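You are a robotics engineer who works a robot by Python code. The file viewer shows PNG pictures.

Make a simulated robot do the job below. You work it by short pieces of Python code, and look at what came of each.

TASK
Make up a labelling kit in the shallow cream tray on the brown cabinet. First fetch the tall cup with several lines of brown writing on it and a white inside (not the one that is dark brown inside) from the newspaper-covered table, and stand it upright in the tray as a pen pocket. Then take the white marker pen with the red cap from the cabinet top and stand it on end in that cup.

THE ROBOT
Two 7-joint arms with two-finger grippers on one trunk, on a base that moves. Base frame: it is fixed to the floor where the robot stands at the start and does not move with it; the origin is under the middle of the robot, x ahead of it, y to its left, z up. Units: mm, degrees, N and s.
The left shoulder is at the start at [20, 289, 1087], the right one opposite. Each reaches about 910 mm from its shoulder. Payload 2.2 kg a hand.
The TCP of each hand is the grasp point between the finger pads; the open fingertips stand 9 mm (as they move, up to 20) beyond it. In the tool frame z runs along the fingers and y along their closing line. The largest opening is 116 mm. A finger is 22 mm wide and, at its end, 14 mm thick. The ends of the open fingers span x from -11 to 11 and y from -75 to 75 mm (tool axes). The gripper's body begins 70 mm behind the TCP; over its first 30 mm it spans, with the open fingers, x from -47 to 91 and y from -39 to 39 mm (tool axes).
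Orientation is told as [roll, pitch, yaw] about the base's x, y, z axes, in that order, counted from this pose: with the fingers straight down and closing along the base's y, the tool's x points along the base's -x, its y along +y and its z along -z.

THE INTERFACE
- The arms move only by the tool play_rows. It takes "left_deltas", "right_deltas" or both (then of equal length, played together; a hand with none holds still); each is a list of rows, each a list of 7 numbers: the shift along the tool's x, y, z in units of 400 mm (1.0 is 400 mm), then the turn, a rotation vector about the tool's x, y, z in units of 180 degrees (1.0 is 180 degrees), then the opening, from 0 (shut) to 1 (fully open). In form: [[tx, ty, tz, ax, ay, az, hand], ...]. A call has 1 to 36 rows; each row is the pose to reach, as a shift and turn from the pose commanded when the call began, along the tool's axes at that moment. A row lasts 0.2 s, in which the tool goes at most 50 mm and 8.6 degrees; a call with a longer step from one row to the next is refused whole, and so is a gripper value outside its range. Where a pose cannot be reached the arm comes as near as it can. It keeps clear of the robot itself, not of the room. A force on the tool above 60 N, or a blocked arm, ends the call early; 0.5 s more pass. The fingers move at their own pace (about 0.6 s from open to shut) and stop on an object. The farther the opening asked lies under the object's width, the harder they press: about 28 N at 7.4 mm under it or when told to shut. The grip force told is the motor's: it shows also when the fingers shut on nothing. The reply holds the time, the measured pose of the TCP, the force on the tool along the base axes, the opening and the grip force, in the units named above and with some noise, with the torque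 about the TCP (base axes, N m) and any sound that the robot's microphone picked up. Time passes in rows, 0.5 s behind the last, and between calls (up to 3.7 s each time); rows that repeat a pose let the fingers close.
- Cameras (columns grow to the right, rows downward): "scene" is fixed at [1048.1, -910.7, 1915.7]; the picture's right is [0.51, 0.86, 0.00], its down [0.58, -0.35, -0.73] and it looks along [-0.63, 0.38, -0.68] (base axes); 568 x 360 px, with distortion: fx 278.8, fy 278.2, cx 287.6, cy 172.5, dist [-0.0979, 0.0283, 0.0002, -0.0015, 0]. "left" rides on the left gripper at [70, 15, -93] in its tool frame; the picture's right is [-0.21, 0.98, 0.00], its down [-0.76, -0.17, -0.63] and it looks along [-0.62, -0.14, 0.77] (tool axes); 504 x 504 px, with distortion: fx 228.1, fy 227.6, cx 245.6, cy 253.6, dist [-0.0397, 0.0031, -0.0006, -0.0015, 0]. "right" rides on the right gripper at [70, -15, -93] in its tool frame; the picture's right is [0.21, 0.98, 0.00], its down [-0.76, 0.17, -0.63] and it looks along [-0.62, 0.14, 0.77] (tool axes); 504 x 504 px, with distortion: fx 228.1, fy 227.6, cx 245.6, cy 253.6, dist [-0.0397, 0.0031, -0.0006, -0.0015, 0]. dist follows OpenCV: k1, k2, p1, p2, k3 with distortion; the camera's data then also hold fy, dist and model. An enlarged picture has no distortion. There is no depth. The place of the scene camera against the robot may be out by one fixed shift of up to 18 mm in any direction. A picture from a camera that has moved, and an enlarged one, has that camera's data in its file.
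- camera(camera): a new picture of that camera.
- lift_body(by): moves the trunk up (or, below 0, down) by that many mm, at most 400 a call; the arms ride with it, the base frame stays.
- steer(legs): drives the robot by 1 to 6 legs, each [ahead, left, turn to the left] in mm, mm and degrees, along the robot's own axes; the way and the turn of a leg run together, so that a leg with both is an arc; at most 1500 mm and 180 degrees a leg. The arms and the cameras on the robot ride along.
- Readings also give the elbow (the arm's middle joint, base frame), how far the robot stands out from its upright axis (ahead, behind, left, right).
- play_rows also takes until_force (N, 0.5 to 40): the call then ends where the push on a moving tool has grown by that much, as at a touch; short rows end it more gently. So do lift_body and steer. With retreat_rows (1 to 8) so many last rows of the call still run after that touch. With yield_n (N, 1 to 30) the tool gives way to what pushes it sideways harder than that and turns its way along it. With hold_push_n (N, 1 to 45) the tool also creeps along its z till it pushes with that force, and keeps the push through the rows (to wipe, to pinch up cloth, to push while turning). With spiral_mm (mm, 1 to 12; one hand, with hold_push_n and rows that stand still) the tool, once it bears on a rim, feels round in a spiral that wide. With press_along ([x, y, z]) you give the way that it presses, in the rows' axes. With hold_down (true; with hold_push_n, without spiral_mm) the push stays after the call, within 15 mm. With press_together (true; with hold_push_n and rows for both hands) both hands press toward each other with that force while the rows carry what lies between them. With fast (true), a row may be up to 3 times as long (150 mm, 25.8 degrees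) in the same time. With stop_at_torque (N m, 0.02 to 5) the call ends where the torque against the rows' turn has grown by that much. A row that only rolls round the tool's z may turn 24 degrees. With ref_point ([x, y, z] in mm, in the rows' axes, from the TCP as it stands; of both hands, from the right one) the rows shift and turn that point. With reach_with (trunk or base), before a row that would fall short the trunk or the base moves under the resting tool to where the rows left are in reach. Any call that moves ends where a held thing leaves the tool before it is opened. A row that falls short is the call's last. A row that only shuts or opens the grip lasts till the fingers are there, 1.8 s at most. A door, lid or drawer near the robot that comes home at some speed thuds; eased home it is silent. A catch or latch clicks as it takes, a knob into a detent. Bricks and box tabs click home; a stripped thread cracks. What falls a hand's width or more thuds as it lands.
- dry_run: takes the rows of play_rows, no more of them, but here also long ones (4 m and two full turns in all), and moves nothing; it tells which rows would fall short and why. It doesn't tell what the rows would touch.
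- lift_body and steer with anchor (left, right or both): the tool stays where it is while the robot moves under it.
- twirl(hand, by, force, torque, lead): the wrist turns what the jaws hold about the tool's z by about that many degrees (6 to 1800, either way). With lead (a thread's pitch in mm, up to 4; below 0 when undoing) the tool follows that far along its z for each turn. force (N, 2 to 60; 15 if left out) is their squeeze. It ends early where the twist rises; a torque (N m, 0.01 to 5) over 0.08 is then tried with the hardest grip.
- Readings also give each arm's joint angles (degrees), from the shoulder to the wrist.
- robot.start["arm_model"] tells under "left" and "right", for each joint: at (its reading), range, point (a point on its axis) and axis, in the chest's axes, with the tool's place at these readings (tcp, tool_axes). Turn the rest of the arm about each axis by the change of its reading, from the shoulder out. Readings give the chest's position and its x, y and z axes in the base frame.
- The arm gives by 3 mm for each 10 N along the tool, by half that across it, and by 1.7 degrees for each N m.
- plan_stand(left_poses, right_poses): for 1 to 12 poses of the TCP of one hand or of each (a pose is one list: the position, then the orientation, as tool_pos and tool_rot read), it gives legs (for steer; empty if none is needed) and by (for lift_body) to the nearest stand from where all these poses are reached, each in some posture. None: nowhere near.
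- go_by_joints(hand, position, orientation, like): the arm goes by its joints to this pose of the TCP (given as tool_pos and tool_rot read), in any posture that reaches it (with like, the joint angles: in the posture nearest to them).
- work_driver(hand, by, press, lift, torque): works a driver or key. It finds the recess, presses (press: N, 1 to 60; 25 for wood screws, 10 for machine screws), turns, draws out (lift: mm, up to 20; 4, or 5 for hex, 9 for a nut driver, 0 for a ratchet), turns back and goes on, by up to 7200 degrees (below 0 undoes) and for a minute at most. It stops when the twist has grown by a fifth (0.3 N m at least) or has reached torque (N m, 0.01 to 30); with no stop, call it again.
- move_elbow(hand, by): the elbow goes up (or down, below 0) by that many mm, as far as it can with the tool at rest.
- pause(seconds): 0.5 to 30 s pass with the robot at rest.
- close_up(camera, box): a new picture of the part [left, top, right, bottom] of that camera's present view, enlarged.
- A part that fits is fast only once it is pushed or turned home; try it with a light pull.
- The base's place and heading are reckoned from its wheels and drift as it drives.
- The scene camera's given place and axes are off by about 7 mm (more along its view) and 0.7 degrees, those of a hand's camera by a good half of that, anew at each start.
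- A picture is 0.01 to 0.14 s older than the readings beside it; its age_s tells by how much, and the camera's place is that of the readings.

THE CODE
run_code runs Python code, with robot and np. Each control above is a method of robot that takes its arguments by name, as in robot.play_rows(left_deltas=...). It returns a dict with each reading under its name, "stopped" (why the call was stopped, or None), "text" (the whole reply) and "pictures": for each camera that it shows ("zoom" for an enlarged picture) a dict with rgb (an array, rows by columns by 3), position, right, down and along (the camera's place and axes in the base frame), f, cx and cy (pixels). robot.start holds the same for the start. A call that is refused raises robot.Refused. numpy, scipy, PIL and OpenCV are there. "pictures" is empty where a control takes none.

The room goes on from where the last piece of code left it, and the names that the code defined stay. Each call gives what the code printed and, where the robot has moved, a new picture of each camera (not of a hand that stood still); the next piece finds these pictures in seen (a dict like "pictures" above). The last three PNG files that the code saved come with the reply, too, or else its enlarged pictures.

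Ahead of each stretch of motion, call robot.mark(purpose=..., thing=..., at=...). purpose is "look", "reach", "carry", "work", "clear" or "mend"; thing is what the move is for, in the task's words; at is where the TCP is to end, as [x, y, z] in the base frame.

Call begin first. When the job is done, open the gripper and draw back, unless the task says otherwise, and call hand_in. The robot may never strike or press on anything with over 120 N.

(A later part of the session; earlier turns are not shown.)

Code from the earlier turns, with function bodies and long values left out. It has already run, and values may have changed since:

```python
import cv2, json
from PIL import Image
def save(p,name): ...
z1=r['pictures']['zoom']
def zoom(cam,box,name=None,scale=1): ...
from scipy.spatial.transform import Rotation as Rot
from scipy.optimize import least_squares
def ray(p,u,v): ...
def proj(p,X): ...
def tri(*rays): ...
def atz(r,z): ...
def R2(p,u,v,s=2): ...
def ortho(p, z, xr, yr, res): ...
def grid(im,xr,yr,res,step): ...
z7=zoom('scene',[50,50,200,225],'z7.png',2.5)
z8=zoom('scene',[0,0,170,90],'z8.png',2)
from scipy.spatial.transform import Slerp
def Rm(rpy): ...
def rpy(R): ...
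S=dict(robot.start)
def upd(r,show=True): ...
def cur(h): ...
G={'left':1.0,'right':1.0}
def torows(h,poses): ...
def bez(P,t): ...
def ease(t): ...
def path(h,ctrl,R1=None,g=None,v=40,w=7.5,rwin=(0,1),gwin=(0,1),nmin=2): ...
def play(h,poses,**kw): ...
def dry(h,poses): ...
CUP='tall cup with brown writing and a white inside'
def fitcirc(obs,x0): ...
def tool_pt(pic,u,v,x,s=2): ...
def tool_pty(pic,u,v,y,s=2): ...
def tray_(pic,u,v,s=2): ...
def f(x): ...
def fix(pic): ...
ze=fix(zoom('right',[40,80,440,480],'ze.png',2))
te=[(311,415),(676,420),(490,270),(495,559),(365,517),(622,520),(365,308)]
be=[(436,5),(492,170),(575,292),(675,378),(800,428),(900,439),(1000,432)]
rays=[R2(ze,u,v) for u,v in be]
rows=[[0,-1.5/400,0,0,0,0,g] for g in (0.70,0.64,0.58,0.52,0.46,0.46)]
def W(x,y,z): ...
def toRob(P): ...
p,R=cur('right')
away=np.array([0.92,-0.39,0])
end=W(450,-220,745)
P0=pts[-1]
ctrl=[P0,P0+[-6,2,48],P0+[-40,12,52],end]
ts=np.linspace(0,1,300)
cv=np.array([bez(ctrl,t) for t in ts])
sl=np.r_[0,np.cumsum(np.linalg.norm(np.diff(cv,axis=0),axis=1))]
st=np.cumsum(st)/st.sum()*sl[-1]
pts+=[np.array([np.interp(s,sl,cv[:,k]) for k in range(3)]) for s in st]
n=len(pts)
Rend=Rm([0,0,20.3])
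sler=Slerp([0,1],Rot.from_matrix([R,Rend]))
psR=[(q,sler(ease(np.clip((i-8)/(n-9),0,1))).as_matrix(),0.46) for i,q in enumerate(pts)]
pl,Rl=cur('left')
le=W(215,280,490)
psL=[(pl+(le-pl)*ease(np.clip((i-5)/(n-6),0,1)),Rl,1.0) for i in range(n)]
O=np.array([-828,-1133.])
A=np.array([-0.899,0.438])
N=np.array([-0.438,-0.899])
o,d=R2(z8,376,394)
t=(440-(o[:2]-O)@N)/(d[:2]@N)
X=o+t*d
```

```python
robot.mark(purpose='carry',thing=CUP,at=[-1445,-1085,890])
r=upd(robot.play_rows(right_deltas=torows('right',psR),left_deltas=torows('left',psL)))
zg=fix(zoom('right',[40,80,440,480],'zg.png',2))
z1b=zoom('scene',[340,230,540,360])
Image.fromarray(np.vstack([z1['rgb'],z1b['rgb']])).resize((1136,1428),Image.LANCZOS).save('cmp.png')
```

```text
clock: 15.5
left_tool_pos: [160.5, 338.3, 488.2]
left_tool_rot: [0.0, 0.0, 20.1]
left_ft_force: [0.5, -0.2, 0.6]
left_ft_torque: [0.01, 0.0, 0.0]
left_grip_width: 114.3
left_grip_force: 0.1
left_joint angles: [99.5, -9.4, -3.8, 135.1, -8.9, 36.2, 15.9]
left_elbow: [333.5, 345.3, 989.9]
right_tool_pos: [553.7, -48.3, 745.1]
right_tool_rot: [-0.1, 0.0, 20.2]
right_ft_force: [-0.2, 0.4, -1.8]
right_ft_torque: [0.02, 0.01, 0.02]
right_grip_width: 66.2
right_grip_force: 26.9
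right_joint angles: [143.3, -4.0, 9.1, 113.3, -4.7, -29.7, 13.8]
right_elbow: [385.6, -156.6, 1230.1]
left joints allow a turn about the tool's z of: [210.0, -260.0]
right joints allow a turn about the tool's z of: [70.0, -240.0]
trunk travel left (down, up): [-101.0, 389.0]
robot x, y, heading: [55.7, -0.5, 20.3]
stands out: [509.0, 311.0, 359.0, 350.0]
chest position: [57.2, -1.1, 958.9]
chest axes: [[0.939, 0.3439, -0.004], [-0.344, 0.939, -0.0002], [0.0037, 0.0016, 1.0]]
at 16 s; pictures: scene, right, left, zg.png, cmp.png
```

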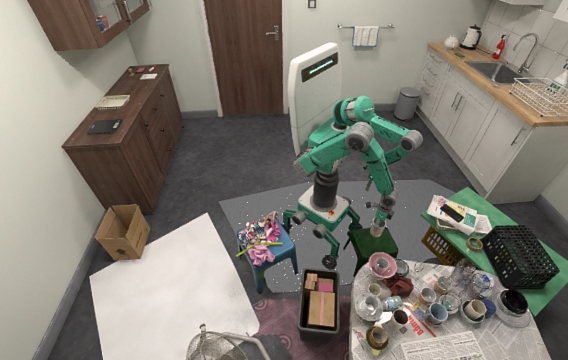

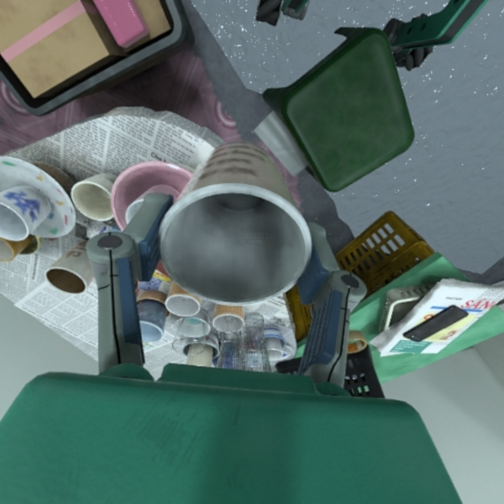

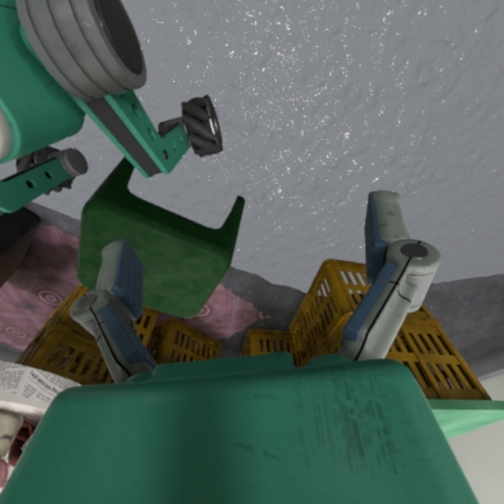

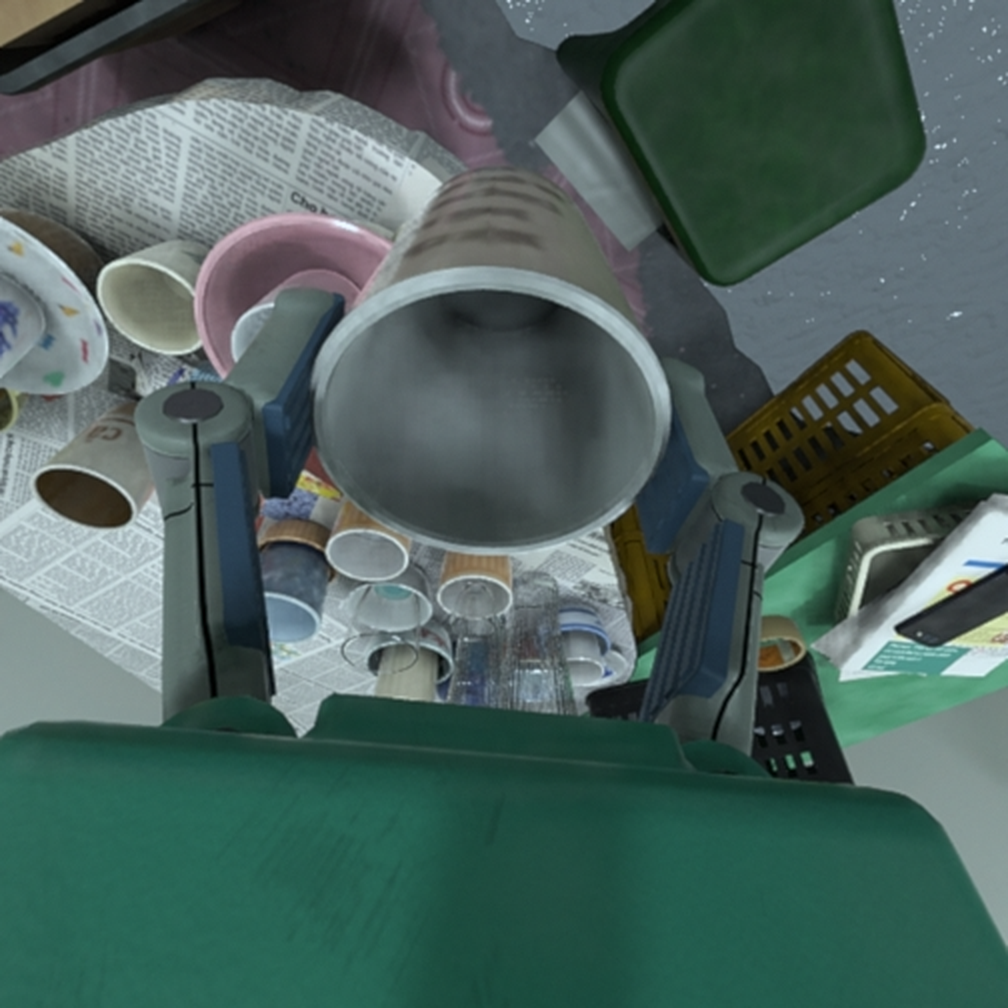

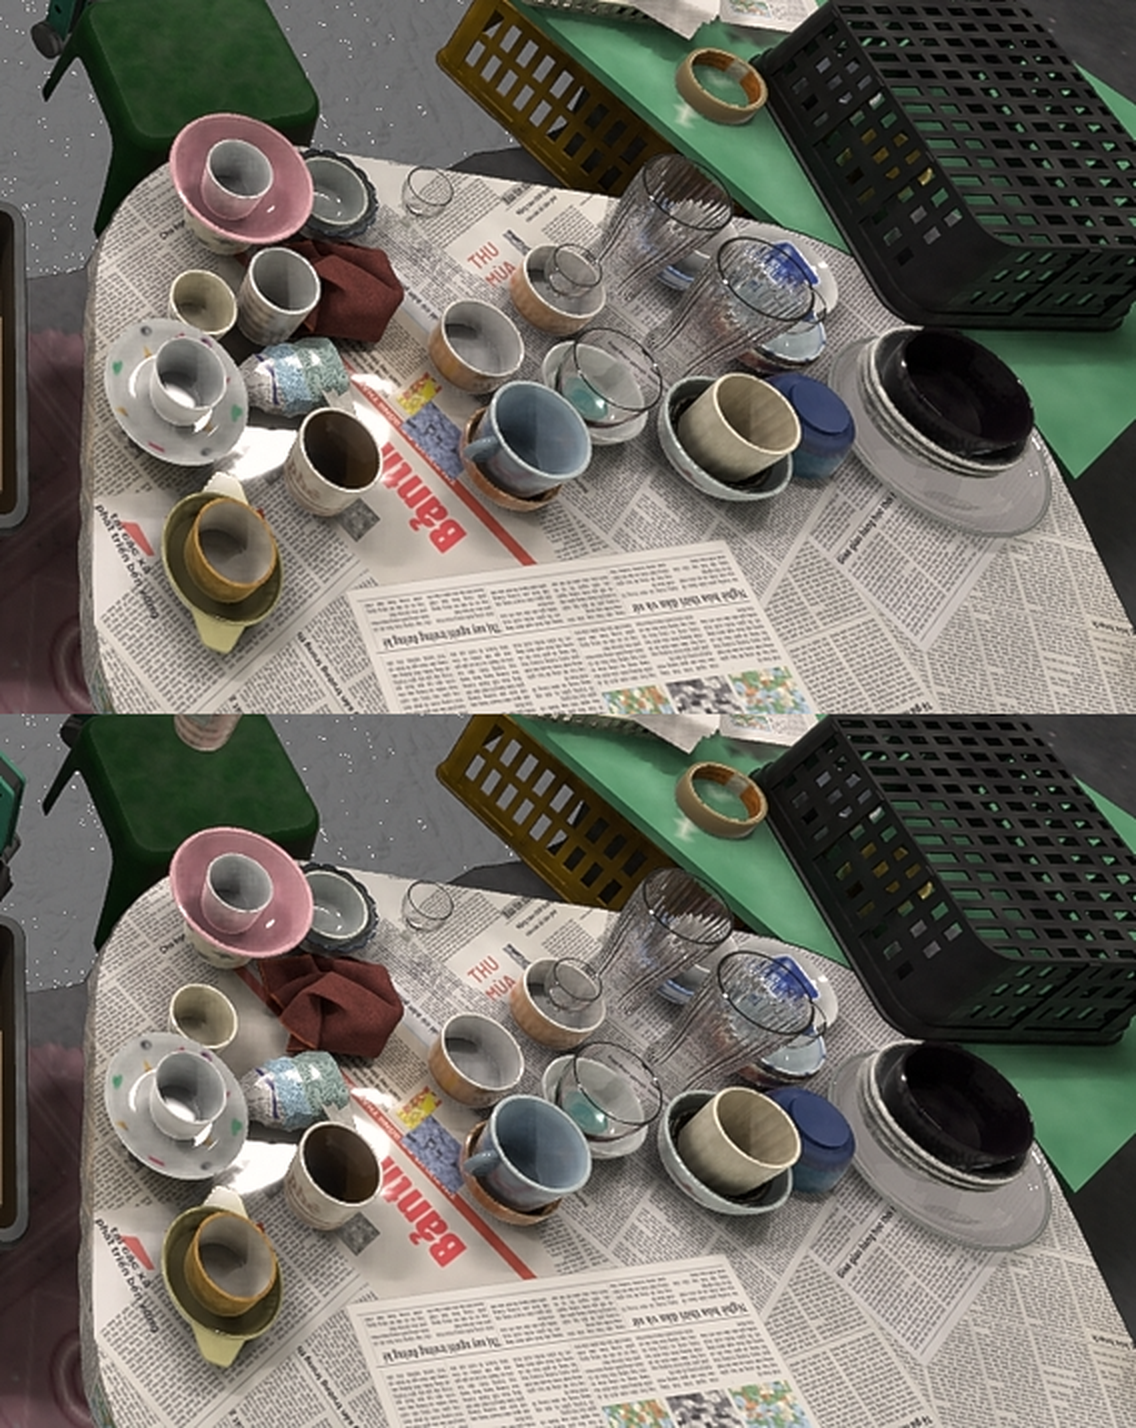

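```python
def leg(p0,h0,p1,h1):
    th=np.radians(h1-h0);h=np.radians(h0)
    d=np.array(p1,float)-np.array(p0,float); d=np.array([[np.cos(h),np.sin(h)],[-np.sin(h),np.cos(h)]])@d
    if abs(th)>1e-6:
        V=np.array([[np.sin(th),-(1-np.cos(th))],[1-np.cos(th),np.sin(th)]])/th; d=np.linalg.solve(V,d)
    return [float(d[0]),float(d[1]),float(h1-h0)]
zh=zoom('scene',[360,205,400,245],'zh.png',2)
r=upd(robot.lift_body(by=200),False); print(r['stopped'],r['right_tool_pos'],r['right_grip_width'])
bx,by,h=S['robot x, y, heading']
pre=O+600*A-560*N
legs=[leg([bx,by],h,[-744,0],h),leg([-744,0],h,pre,-116)]
print(pre,legs)
r=upd(robot.steer(legs=legs))
zi=zoom('scene',[40,20,300,230],'zi.png',2.5)
```

```text
None [555.1, -48.3, 944.7] 66.2
[-1122.12  -366.76] [[-749.8563131833479, 277.9133850304387, 0.0], [23.27970212017901, -674.6571815357863, -136.3]]
clock: 28.4
left_tool_pos: [-957.1, -689.1, 687.0]
left_tool_rot: [0.1, 0.1, -114.2]
left_ft_force: [-1.0, -0.8, -0.3]
left_ft_torque: [-0.03, 0.0, 0.0]
left_grip_width: 114.3
left_grip_force: 0.0
left_joint angles: [99.6, -9.4, -3.8, 135.3, -8.9, 36.3, 15.9]
left_elbow: [-1067.3, -812.0, 1185.8]
right_tool_pos: [-1509.4, -699.9, 944.9]
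right_tool_rot: [-0.1, 0.0, -113.8]
right_ft_force: [-0.2, -0.3, -1.1]
right_ft_torque: [-0.04, 0.02, 0.0]
right_grip_width: 66.2
right_grip_force: 26.6
right_joint angles: [143.5, -3.7, 9.5, 113.5, -5.7, -29.9, 14.4]
right_elbow: [-1468.0, -506.0, 1430.2]
trunk travel left (down, up): [-300.0, 190.0]
robot x, y, heading: [-1124.0, -372.6, -114.2]
stands out: [509.0, 284.0, 359.0, 350.0]
chest position: [-1128.3, -377.2, 1155.7]
chest axes: [[-0.4103, -0.9119, -0.004], [0.9119, -0.4103, 0.0004], [-0.002, -0.0035, 1.0]]
cut short: leg 2
at 28 s; pictures: scene, right, left, zh.png, zi.png
```

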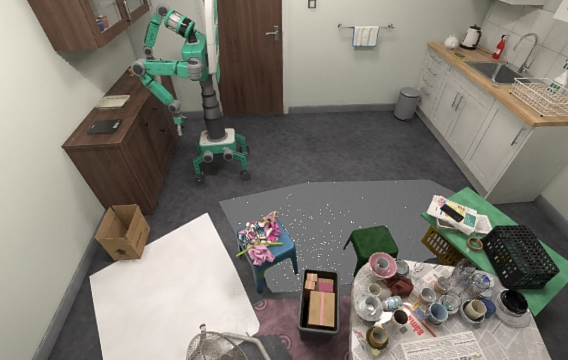

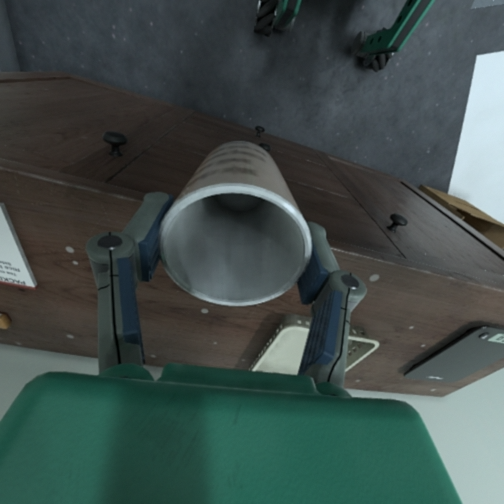

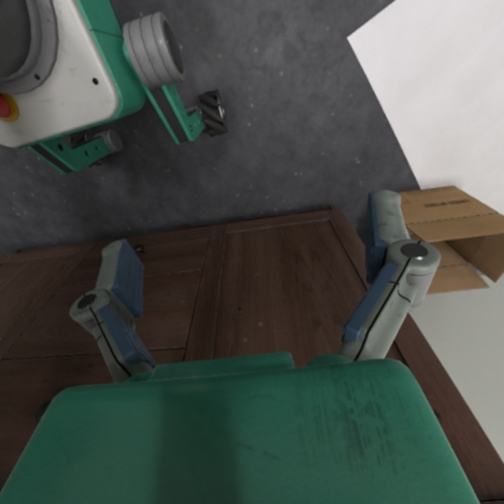

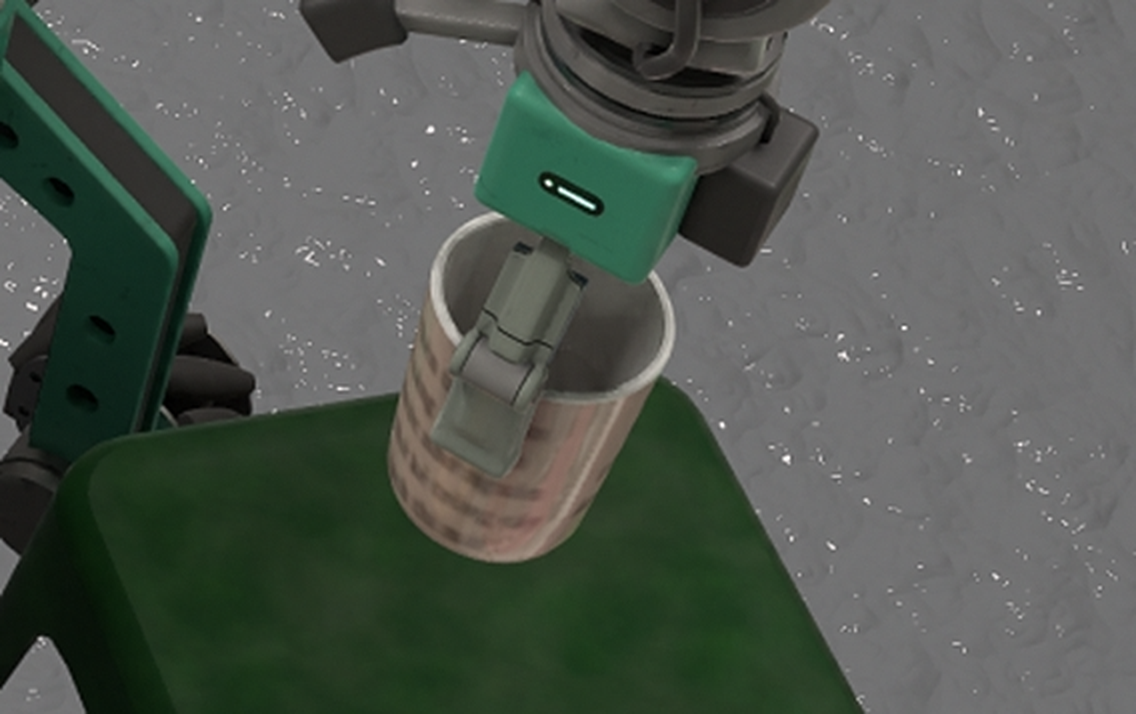

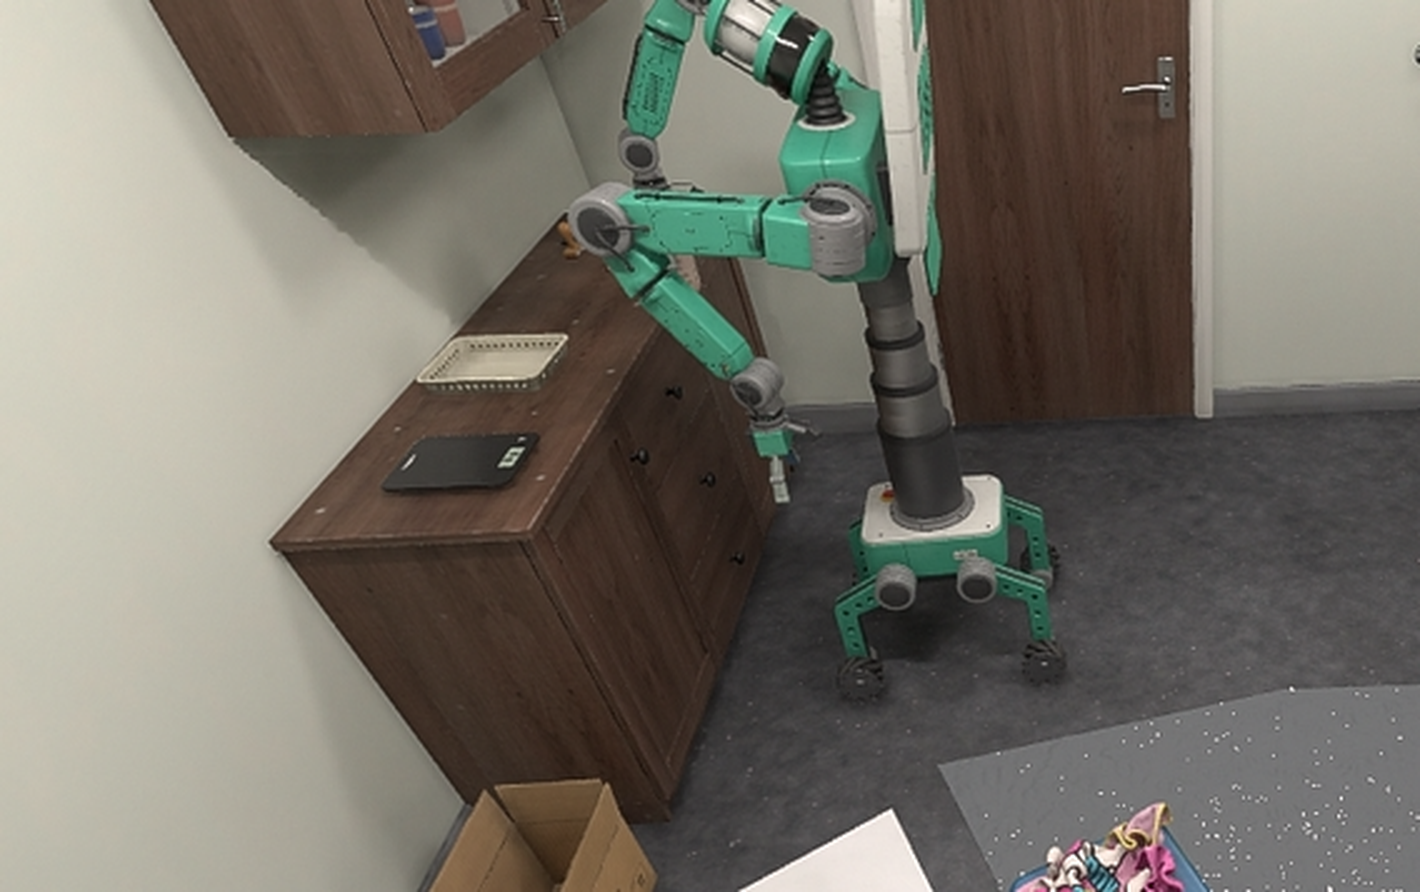

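```python
print(r['stopped'])
R4=fix(seen['right']);L4=seen['left']
def C(a,n,z): return np.array([*(O+a*A+n*N),z])
def toC(P): P=np.array(P,float); return np.array([(P[:2]-O)@A,(P[:2]-O)@N,P[2]]).round(1)
def orthoC(p,z,ar,nr,res,step=100):
    aa=np.arange(ar[0],ar[1],res); nn=np.arange(nr[1],nr[0],-res)
    AA,NN=np.meshgrid(aa,nn)
    P=np.c_[O+AA.reshape(-1,1)*A+NN.reshape(-1,1)*N,np.full(AA.size,z)]
    uv=proj(p,P).astype(np.float32); D=P-p['position']; dep=D@p['along']/np.linalg.norm(D,axis=1); uv[dep<=0.3]=-5
    im=cv2.remap(p['rgb'],uv[:,0].reshape(AA.shape),uv[:,1].reshape(AA.shape),cv2.INTER_CUBIC)
    im=(255*(im/255.)**0.7).astype(np.uint8)
    for n in np.arange(np.ceil(nr[0]/step)*step,nr[1],step):
        q=int((nr[1]-n)/res); cv2.line(im,(0,q),(im.shape[1],q),(255,255,0),1); cv2.putText(im,str(int(n)),(2,q-2),0,.4,(0,255,255),1)
    for a in np.arange(np.ceil(ar[0]/step)*step,ar[1],step):
        c=int((a-ar[0])/res); cv2.line(im,(c,0),(c,im.shape[0]),(255,255,0),1); cv2.putText(im,str(int(a)),(c+2,12),0,.4,(0,255,255),1)
    return im
ar=(-100,1500);nr=(-100,500)
Image.fromarray(np.vstack([orthoC(z7,800,ar,nr,1.1),orthoC(R4,800,ar,nr,1.1)])).save('o1.png')
nr=(-400,100)
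Image.fromarray(np.vstack([orthoC(zi,0,ar,nr,1.3),orthoC(R4,0,ar,nr,1.3),orthoC(L4,0,ar,nr,1.3)])).save('o2.png')
zj=fix(zoom('right',[220,240,420,400],'zj.png',2))
print(toC([*S['robot x, y, heading'][:2],0]),toC(S['right_tool_pos']))
print([toC(atz(R2(zi,*q,2.5),50)) for q in [(861,681),(1044,663)]],toC(W(218,228,50)),toC(W(-235,228,50)))
```

```text
None
[ 599.2 -554.     0. ] [802.3 -90.9 944.9]
[array([ 379.4, -334.2,   50. ]), array([ 405.9, -775.1,   50. ])] [ 364.5 -343.1   50. ] [ 378.5 -795.9   50. ]
at 28 s; pictures: o1.png, o2.png, zj.png
```

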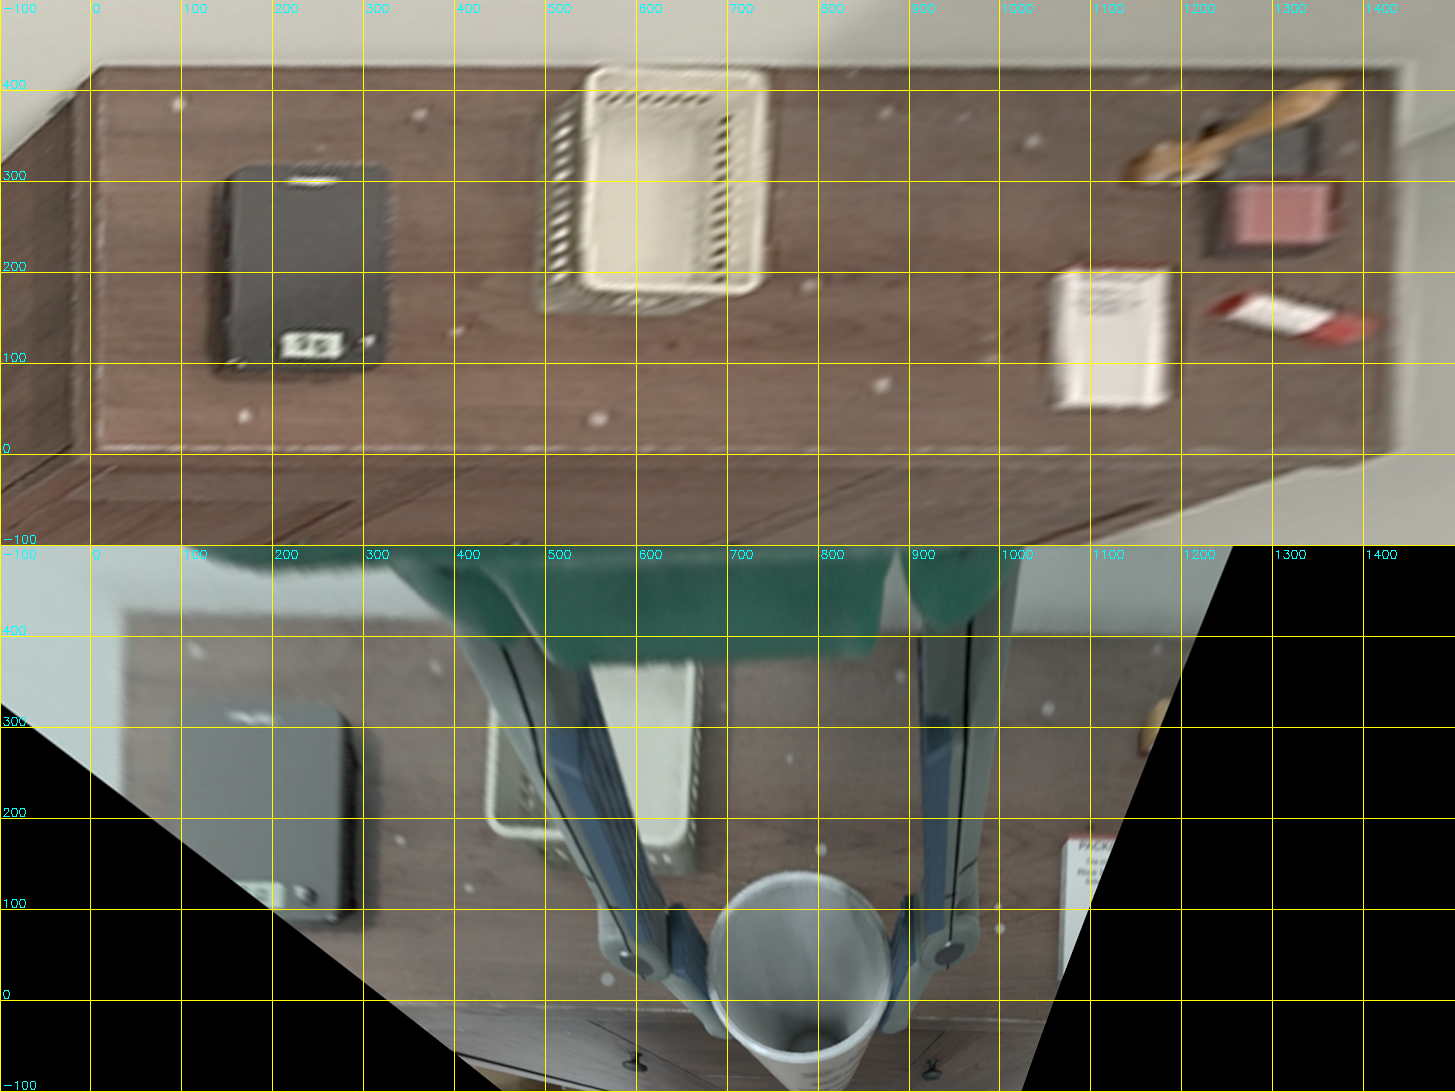

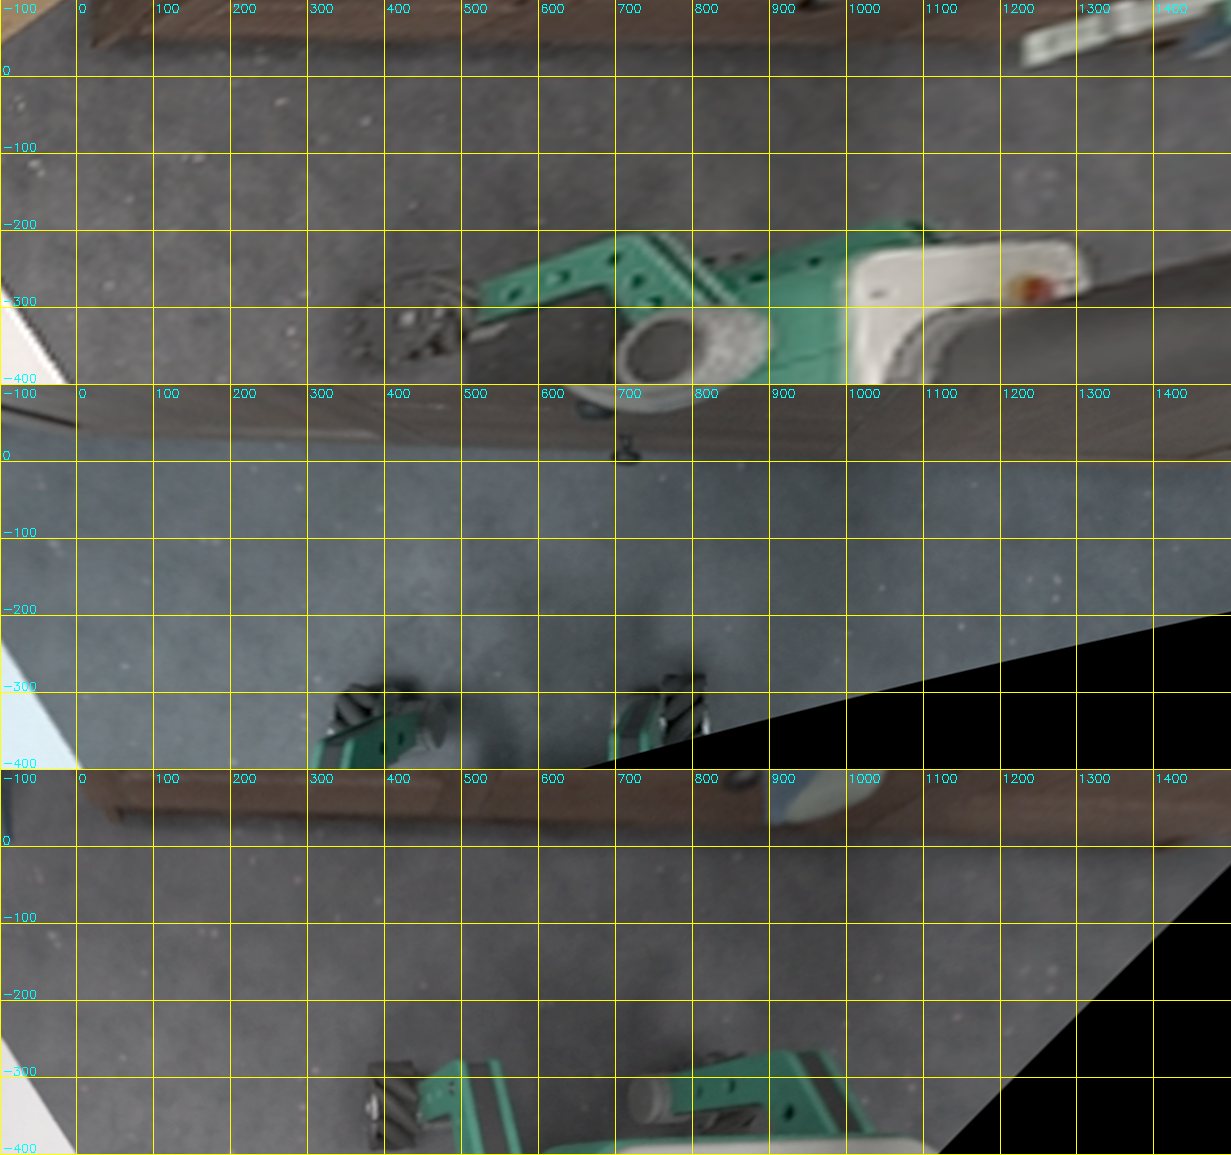

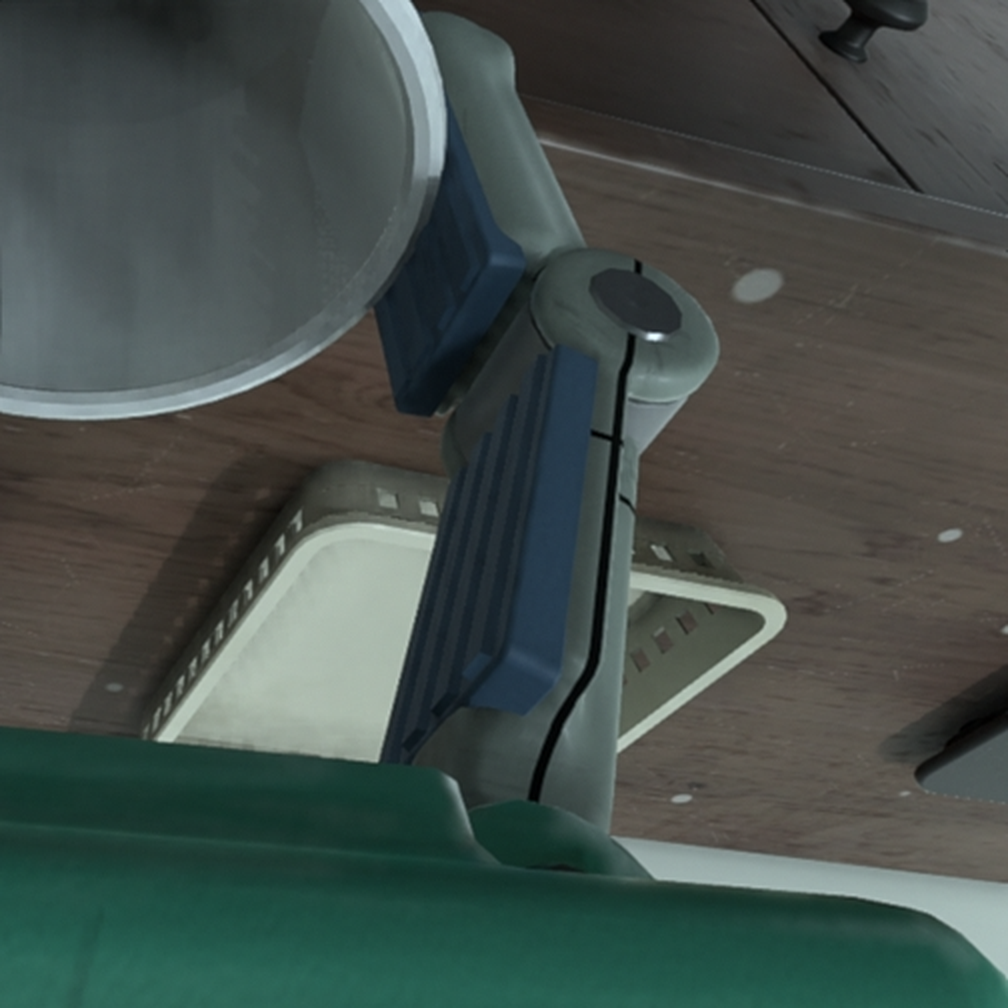

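```python
bx,by,h=S['robot x, y, heading']
lg=leg([bx,by],h,C(520,-395,0)[:2],-117.4); print(lg)
r=upd(robot.steer(legs=[lg]))
R5=fix(robot.camera(camera='right')['pictures']['right'])
zk=fix(zoom('right',[250,150,504,400],'zk.png',2))
ar=(300,1200);nr=(-50,450)
Image.fromarray(np.vstack([orthoC(R4,800,ar,nr,.8,50),orthoC(R5,800,ar,nr,.8,50)])).save('o1.png')
zi=zoom('scene',[40,0,240,150],'zi.png',2.5)
print(toC([*S['robot x, y, heading'][:2],0]),toC(S['right_tool_pos']),toC(S['right_elbow']))
```

```text
[159.192879006389, 78.65646353707545, -3.200000000000003]
clock: 30.4
left_tool_pos: [-973.3, -874.2, 688.0]
left_tool_rot: [0.1, 0.0, -117.6]
left_ft_force: [0.9, 0.2, -0.2]
left_ft_torque: [0.01, -0.01, 0.01]
left_grip_width: 114.3
left_grip_force: 0.0
left_joint angles: [99.6, -9.4, -3.8, 135.4, -8.9, 36.3, 15.9]
left_elbow: [-1093.9, -996.3, 1185.8]
right_tool_pos: [-1524.3, -854.0, 945.5]
right_tool_rot: [-0.2, -0.1, -117.3]
right_ft_force: [-0.1, 0.0, -2.3]
right_ft_torque: [0.05, 0.0, 0.03]
right_grip_width: 66.2
right_grip_force: 26.9
right_joint angles: [143.5, -3.6, 9.5, 113.5, -5.7, -29.9, 14.4]
right_elbow: [-1473.6, -662.7, 1430.1]
trunk travel left (down, up): [-300.0, 190.0]
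robot x, y, heading: [-1121.2, -550.1, -117.5]
stands out: [509.0, 312.0, 359.0, 349.0]
chest position: [-1126.5, -555.0, 1155.9]
chest axes: [[-0.462, -0.8869, -0.0038], [0.8869, -0.462, -0.0002], [-0.0016, -0.0034, 1.0]]
[ 518.9 -395.6    0. ] [748.2  54.2 945.5] [ 786.4 -140.  1430.1]
at 30 s; pictures: scene, right, left, zk.png, o1.png, zi.png
```

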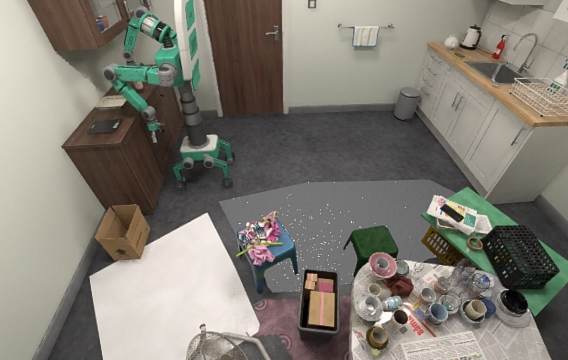

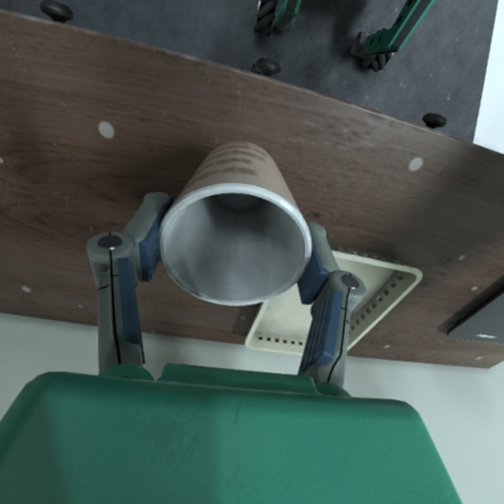

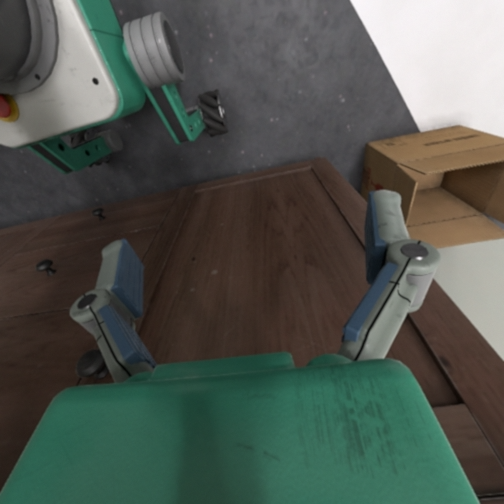

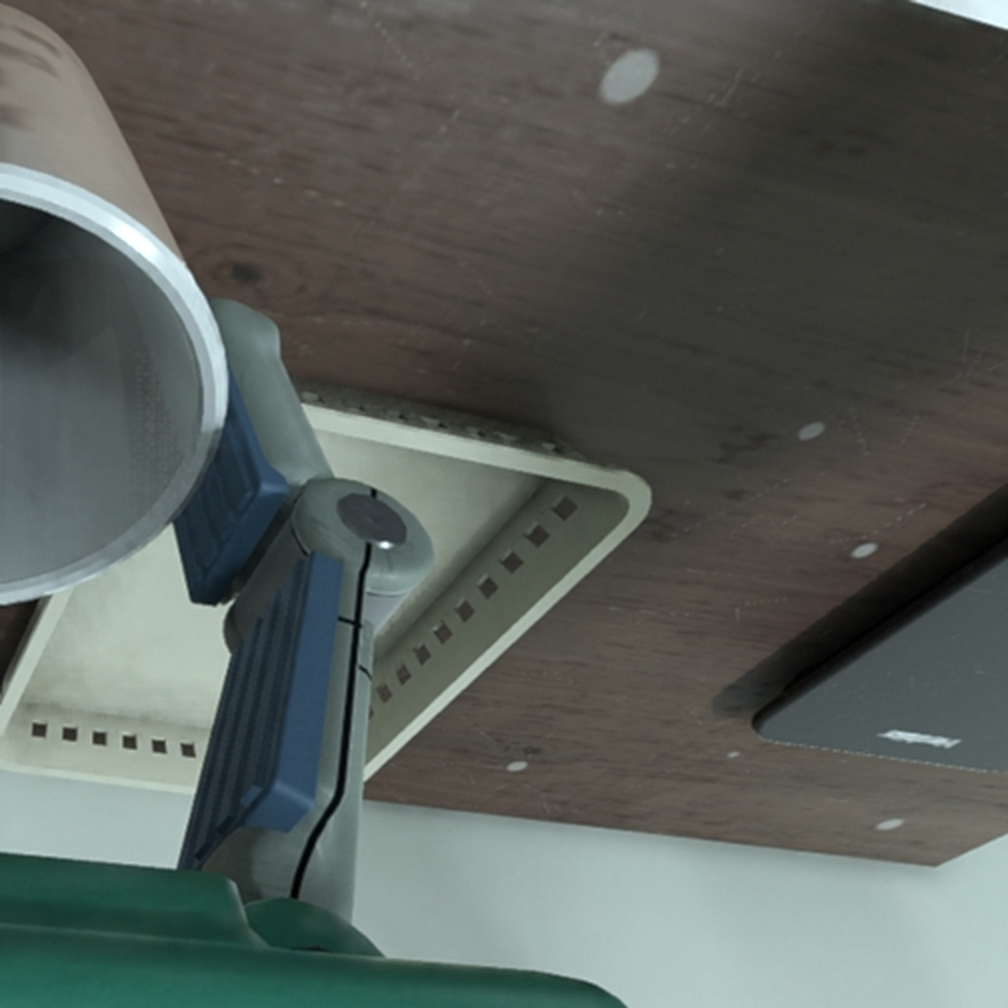

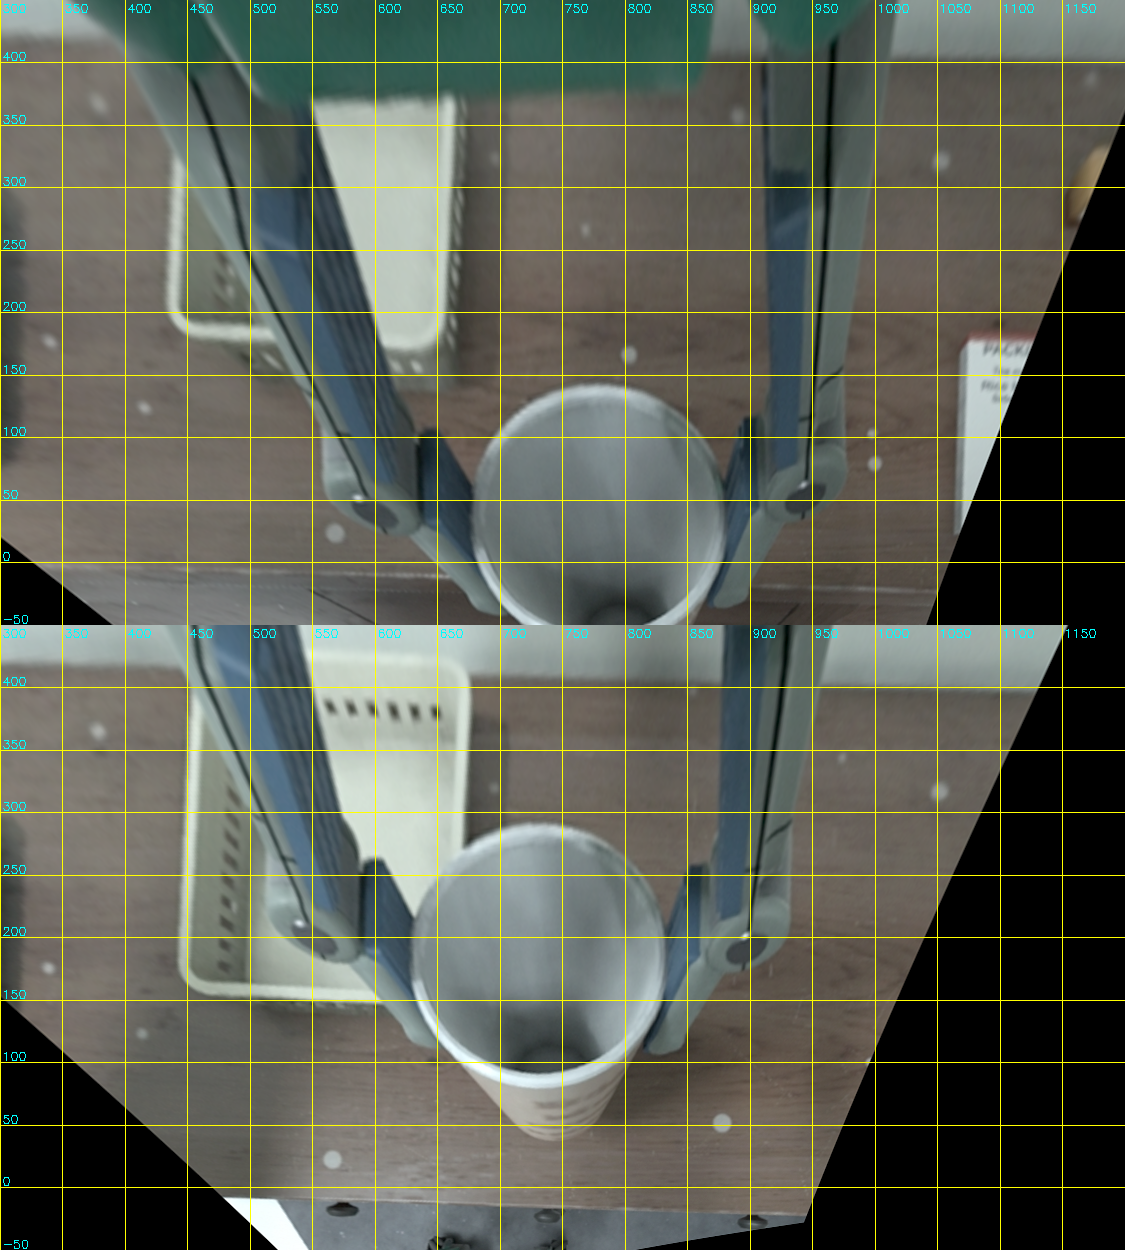

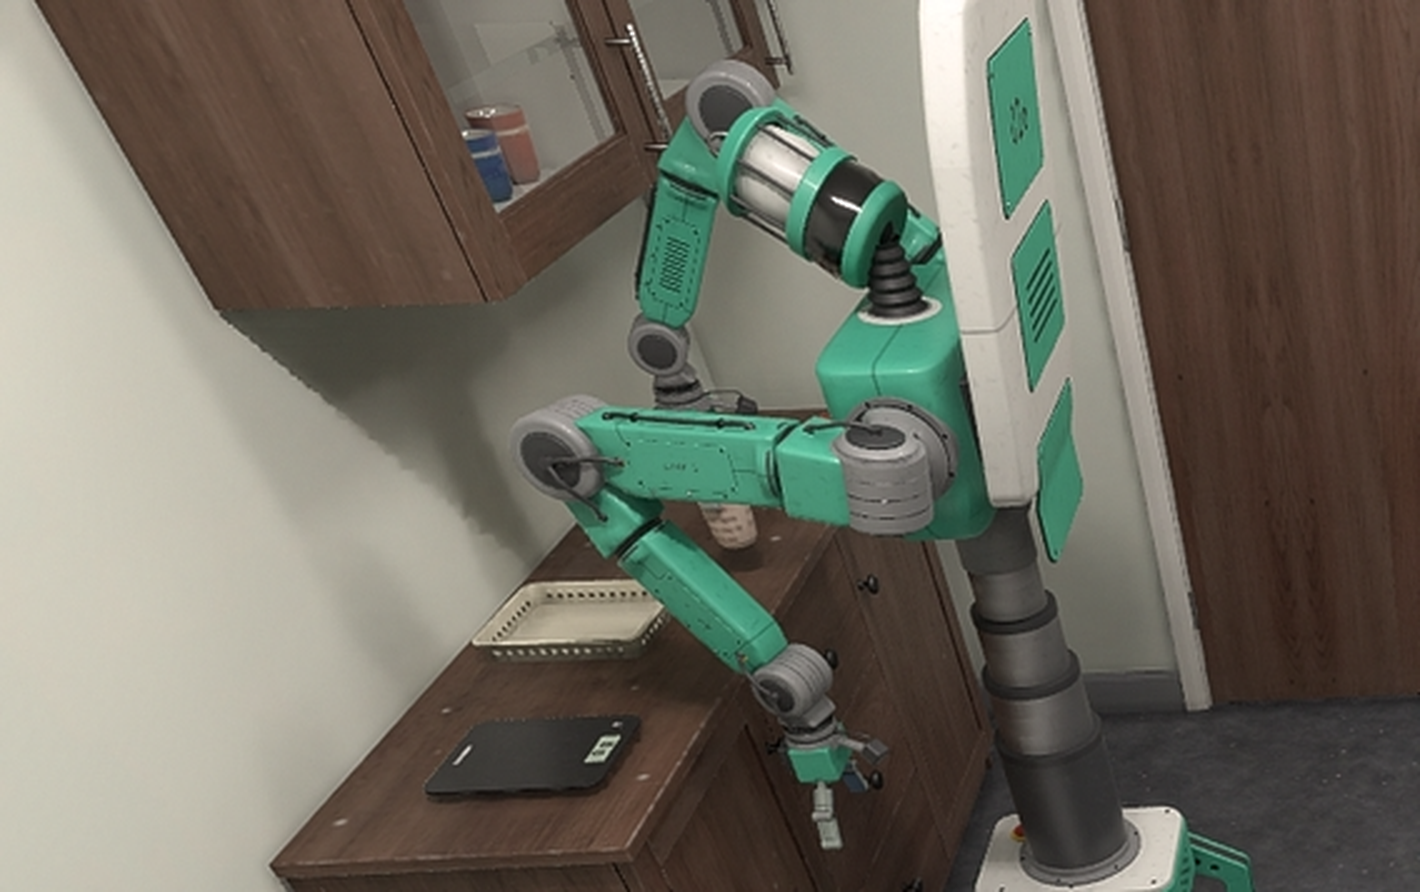

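```python
AM=robot.start['arm_model']['right']
def fk(q):
    T=np.eye(3);t=np.zeros(3);pts=[]
    for i in range(7):
        pt=np.array(AM['point'][i]);ax=np.array(AM['axis'][i]);ax/=np.linalg.norm(ax)
        pts.append(T@pt+t)
        Ri=Rot.from_rotvec(ax*np.radians(q[i]-AM['at'][i])).as_matrix()
        t=t+T@(pt-Ri@pt);T=T@Ri
    Rc=np.array(S['chest axes']).T;pc=np.array(S['chest position'])
    return Rc@(T@np.array(AM['tcp'])+t)+pc,Rc@T@np.array(AM['tool_axes']).T,np.array(pts)@Rc.T+pc
q0=np.array(S['right_joint angles']);pp,RR,pts=fk(q0);print(pp,rpy(RR),pts[3],S['right_tool_pos'],S['right_elbow'])
lo,hi=np.array(AM['range']).T
def ik(p,R,q):
    f=lambda x:np.r_[fk(x)[0]-p,Rot.from_matrix(fk(x)[1].T@R).as_rotvec()*300,(x-q)*0.05]
    s=least_squares(f,np.clip(q,lo+.1,hi-.1),bounds=(lo,hi));return s.x,np.linalg.norm(s.fun[:6])
def clear(q):
    pts=np.array([toC(x) for x in fk(q)[2]]);best=1e9
    for a,b,rad in [(pts[3],pts[4],55),(pts[4],pts[5],45)]:
        for t in np.linspace(0,1,15):
            X=a+(b-a)*t; nf=112-12-0.0245*(X[0]-600)
            best=min(best,np.linalg.norm([max(470-X[0],0),max(nf-X[1],0),max(1298-X[2],0)])-rad)
    return round(best)
def sim(poses,q,every=1):
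    for i,(p,R,g) in enumerate(poses):
        q,e=ik(p,R,q)
        if i%every==0 or i==len(poses)-1: print(toC(p),q.round(),round(e,1),'elbow',toC(fk(q)[2][3]).round(),'wrist',toC(fk(q)[2][5]).round(),'clr',clear(q))
    return q
Rpl=Rm([0,0,-117.4])
ps=path('right',[C(600,225,942),C(582,245,950),C(582,245,905)],Rpl,v=36)
q1=sim(ps,q0); dry('right',ps)
```

```text
[-1522.32418689  -852.04499113   946.45642985] [-9.66145401e-02 -2.15090846e-01 -1.17209637e+02] [-1474.63803915  -661.78224824  1429.19627995] [-1524.3, -854.0, 945.5] [-1473.6, -662.7, 1430.1]
[741.4  62.  945.3] [142.  -4.  10. 111.  -5. -31.  15.] 0.0 elbow [ 784. -135. 1424.] wrist [ 741.   62. 1153.] clr 59
[729.3  75.9 945.1] [141.  -5.  11. 108.  -5. -33.  15.] 0.0 elbow [ 776. -129. 1417.] wrist [ 729.   76. 1153.] clr 50
[712.6  95.1 944.8] [139.  -7.  11. 103.  -4. -36.  16.] 0.0 elbow [ 766. -120. 1407.] wrist [ 712.   95. 1152.] clr 40
[692.4 118.5 944.5] [136.  -9.  12.  96.  -4. -39.  17.] 0.0 elbow [ 755. -110. 1393.] wrist [ 692.  118. 1152.] clr 28
[669.9 144.4 944.2] [133. -11.  13.  89.  -3. -43.  18.] 0.0 elbow [ 742.  -98. 1376.] wrist [ 670.  144. 1152.] clr 18
[646.5 171.2 943.7] [129. -13.  13.  80.  -3. -48.  20.] 0.0 elbow [ 729.  -86. 1354.] wrist [ 646.  171. 1151.] clr 11
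[624.  197.1 942.6] [125. -15.  12.  71.  -3. -53.  21.] 0.0 elbow [ 717.  -74. 1329.] wrist [ 624.  197. 1150.] clr 8
[603.8 220.2 939.6] [120. -17.  12.  61.  -3. -58.  22.] 0.0 elbow [ 706.  -62. 1301.] wrist [ 604.  220. 1147.] clr 11
[588.2 238.1 931.1] [114. -18.  11.  51.  -3. -62.  22.] 0.0 elbow [ 698.  -53. 1270.] wrist [ 588.  238. 1139.] clr 16
[582.5 244.5 915.4] [111. -19.  10.  47.  -3. -63.  23.] 0.0 elbow [ 695.  -48. 1250.] wrist [ 582.  244. 1123.] clr 27
[582. 245. 905.] [110. -19.  10.  47.  -4. -62.  23.] 0.0 elbow [ 694.  -46. 1242.] wrist [ 582.  245. 1113.] clr 34
every row is in reach
at 30 s; pictures: scene
```

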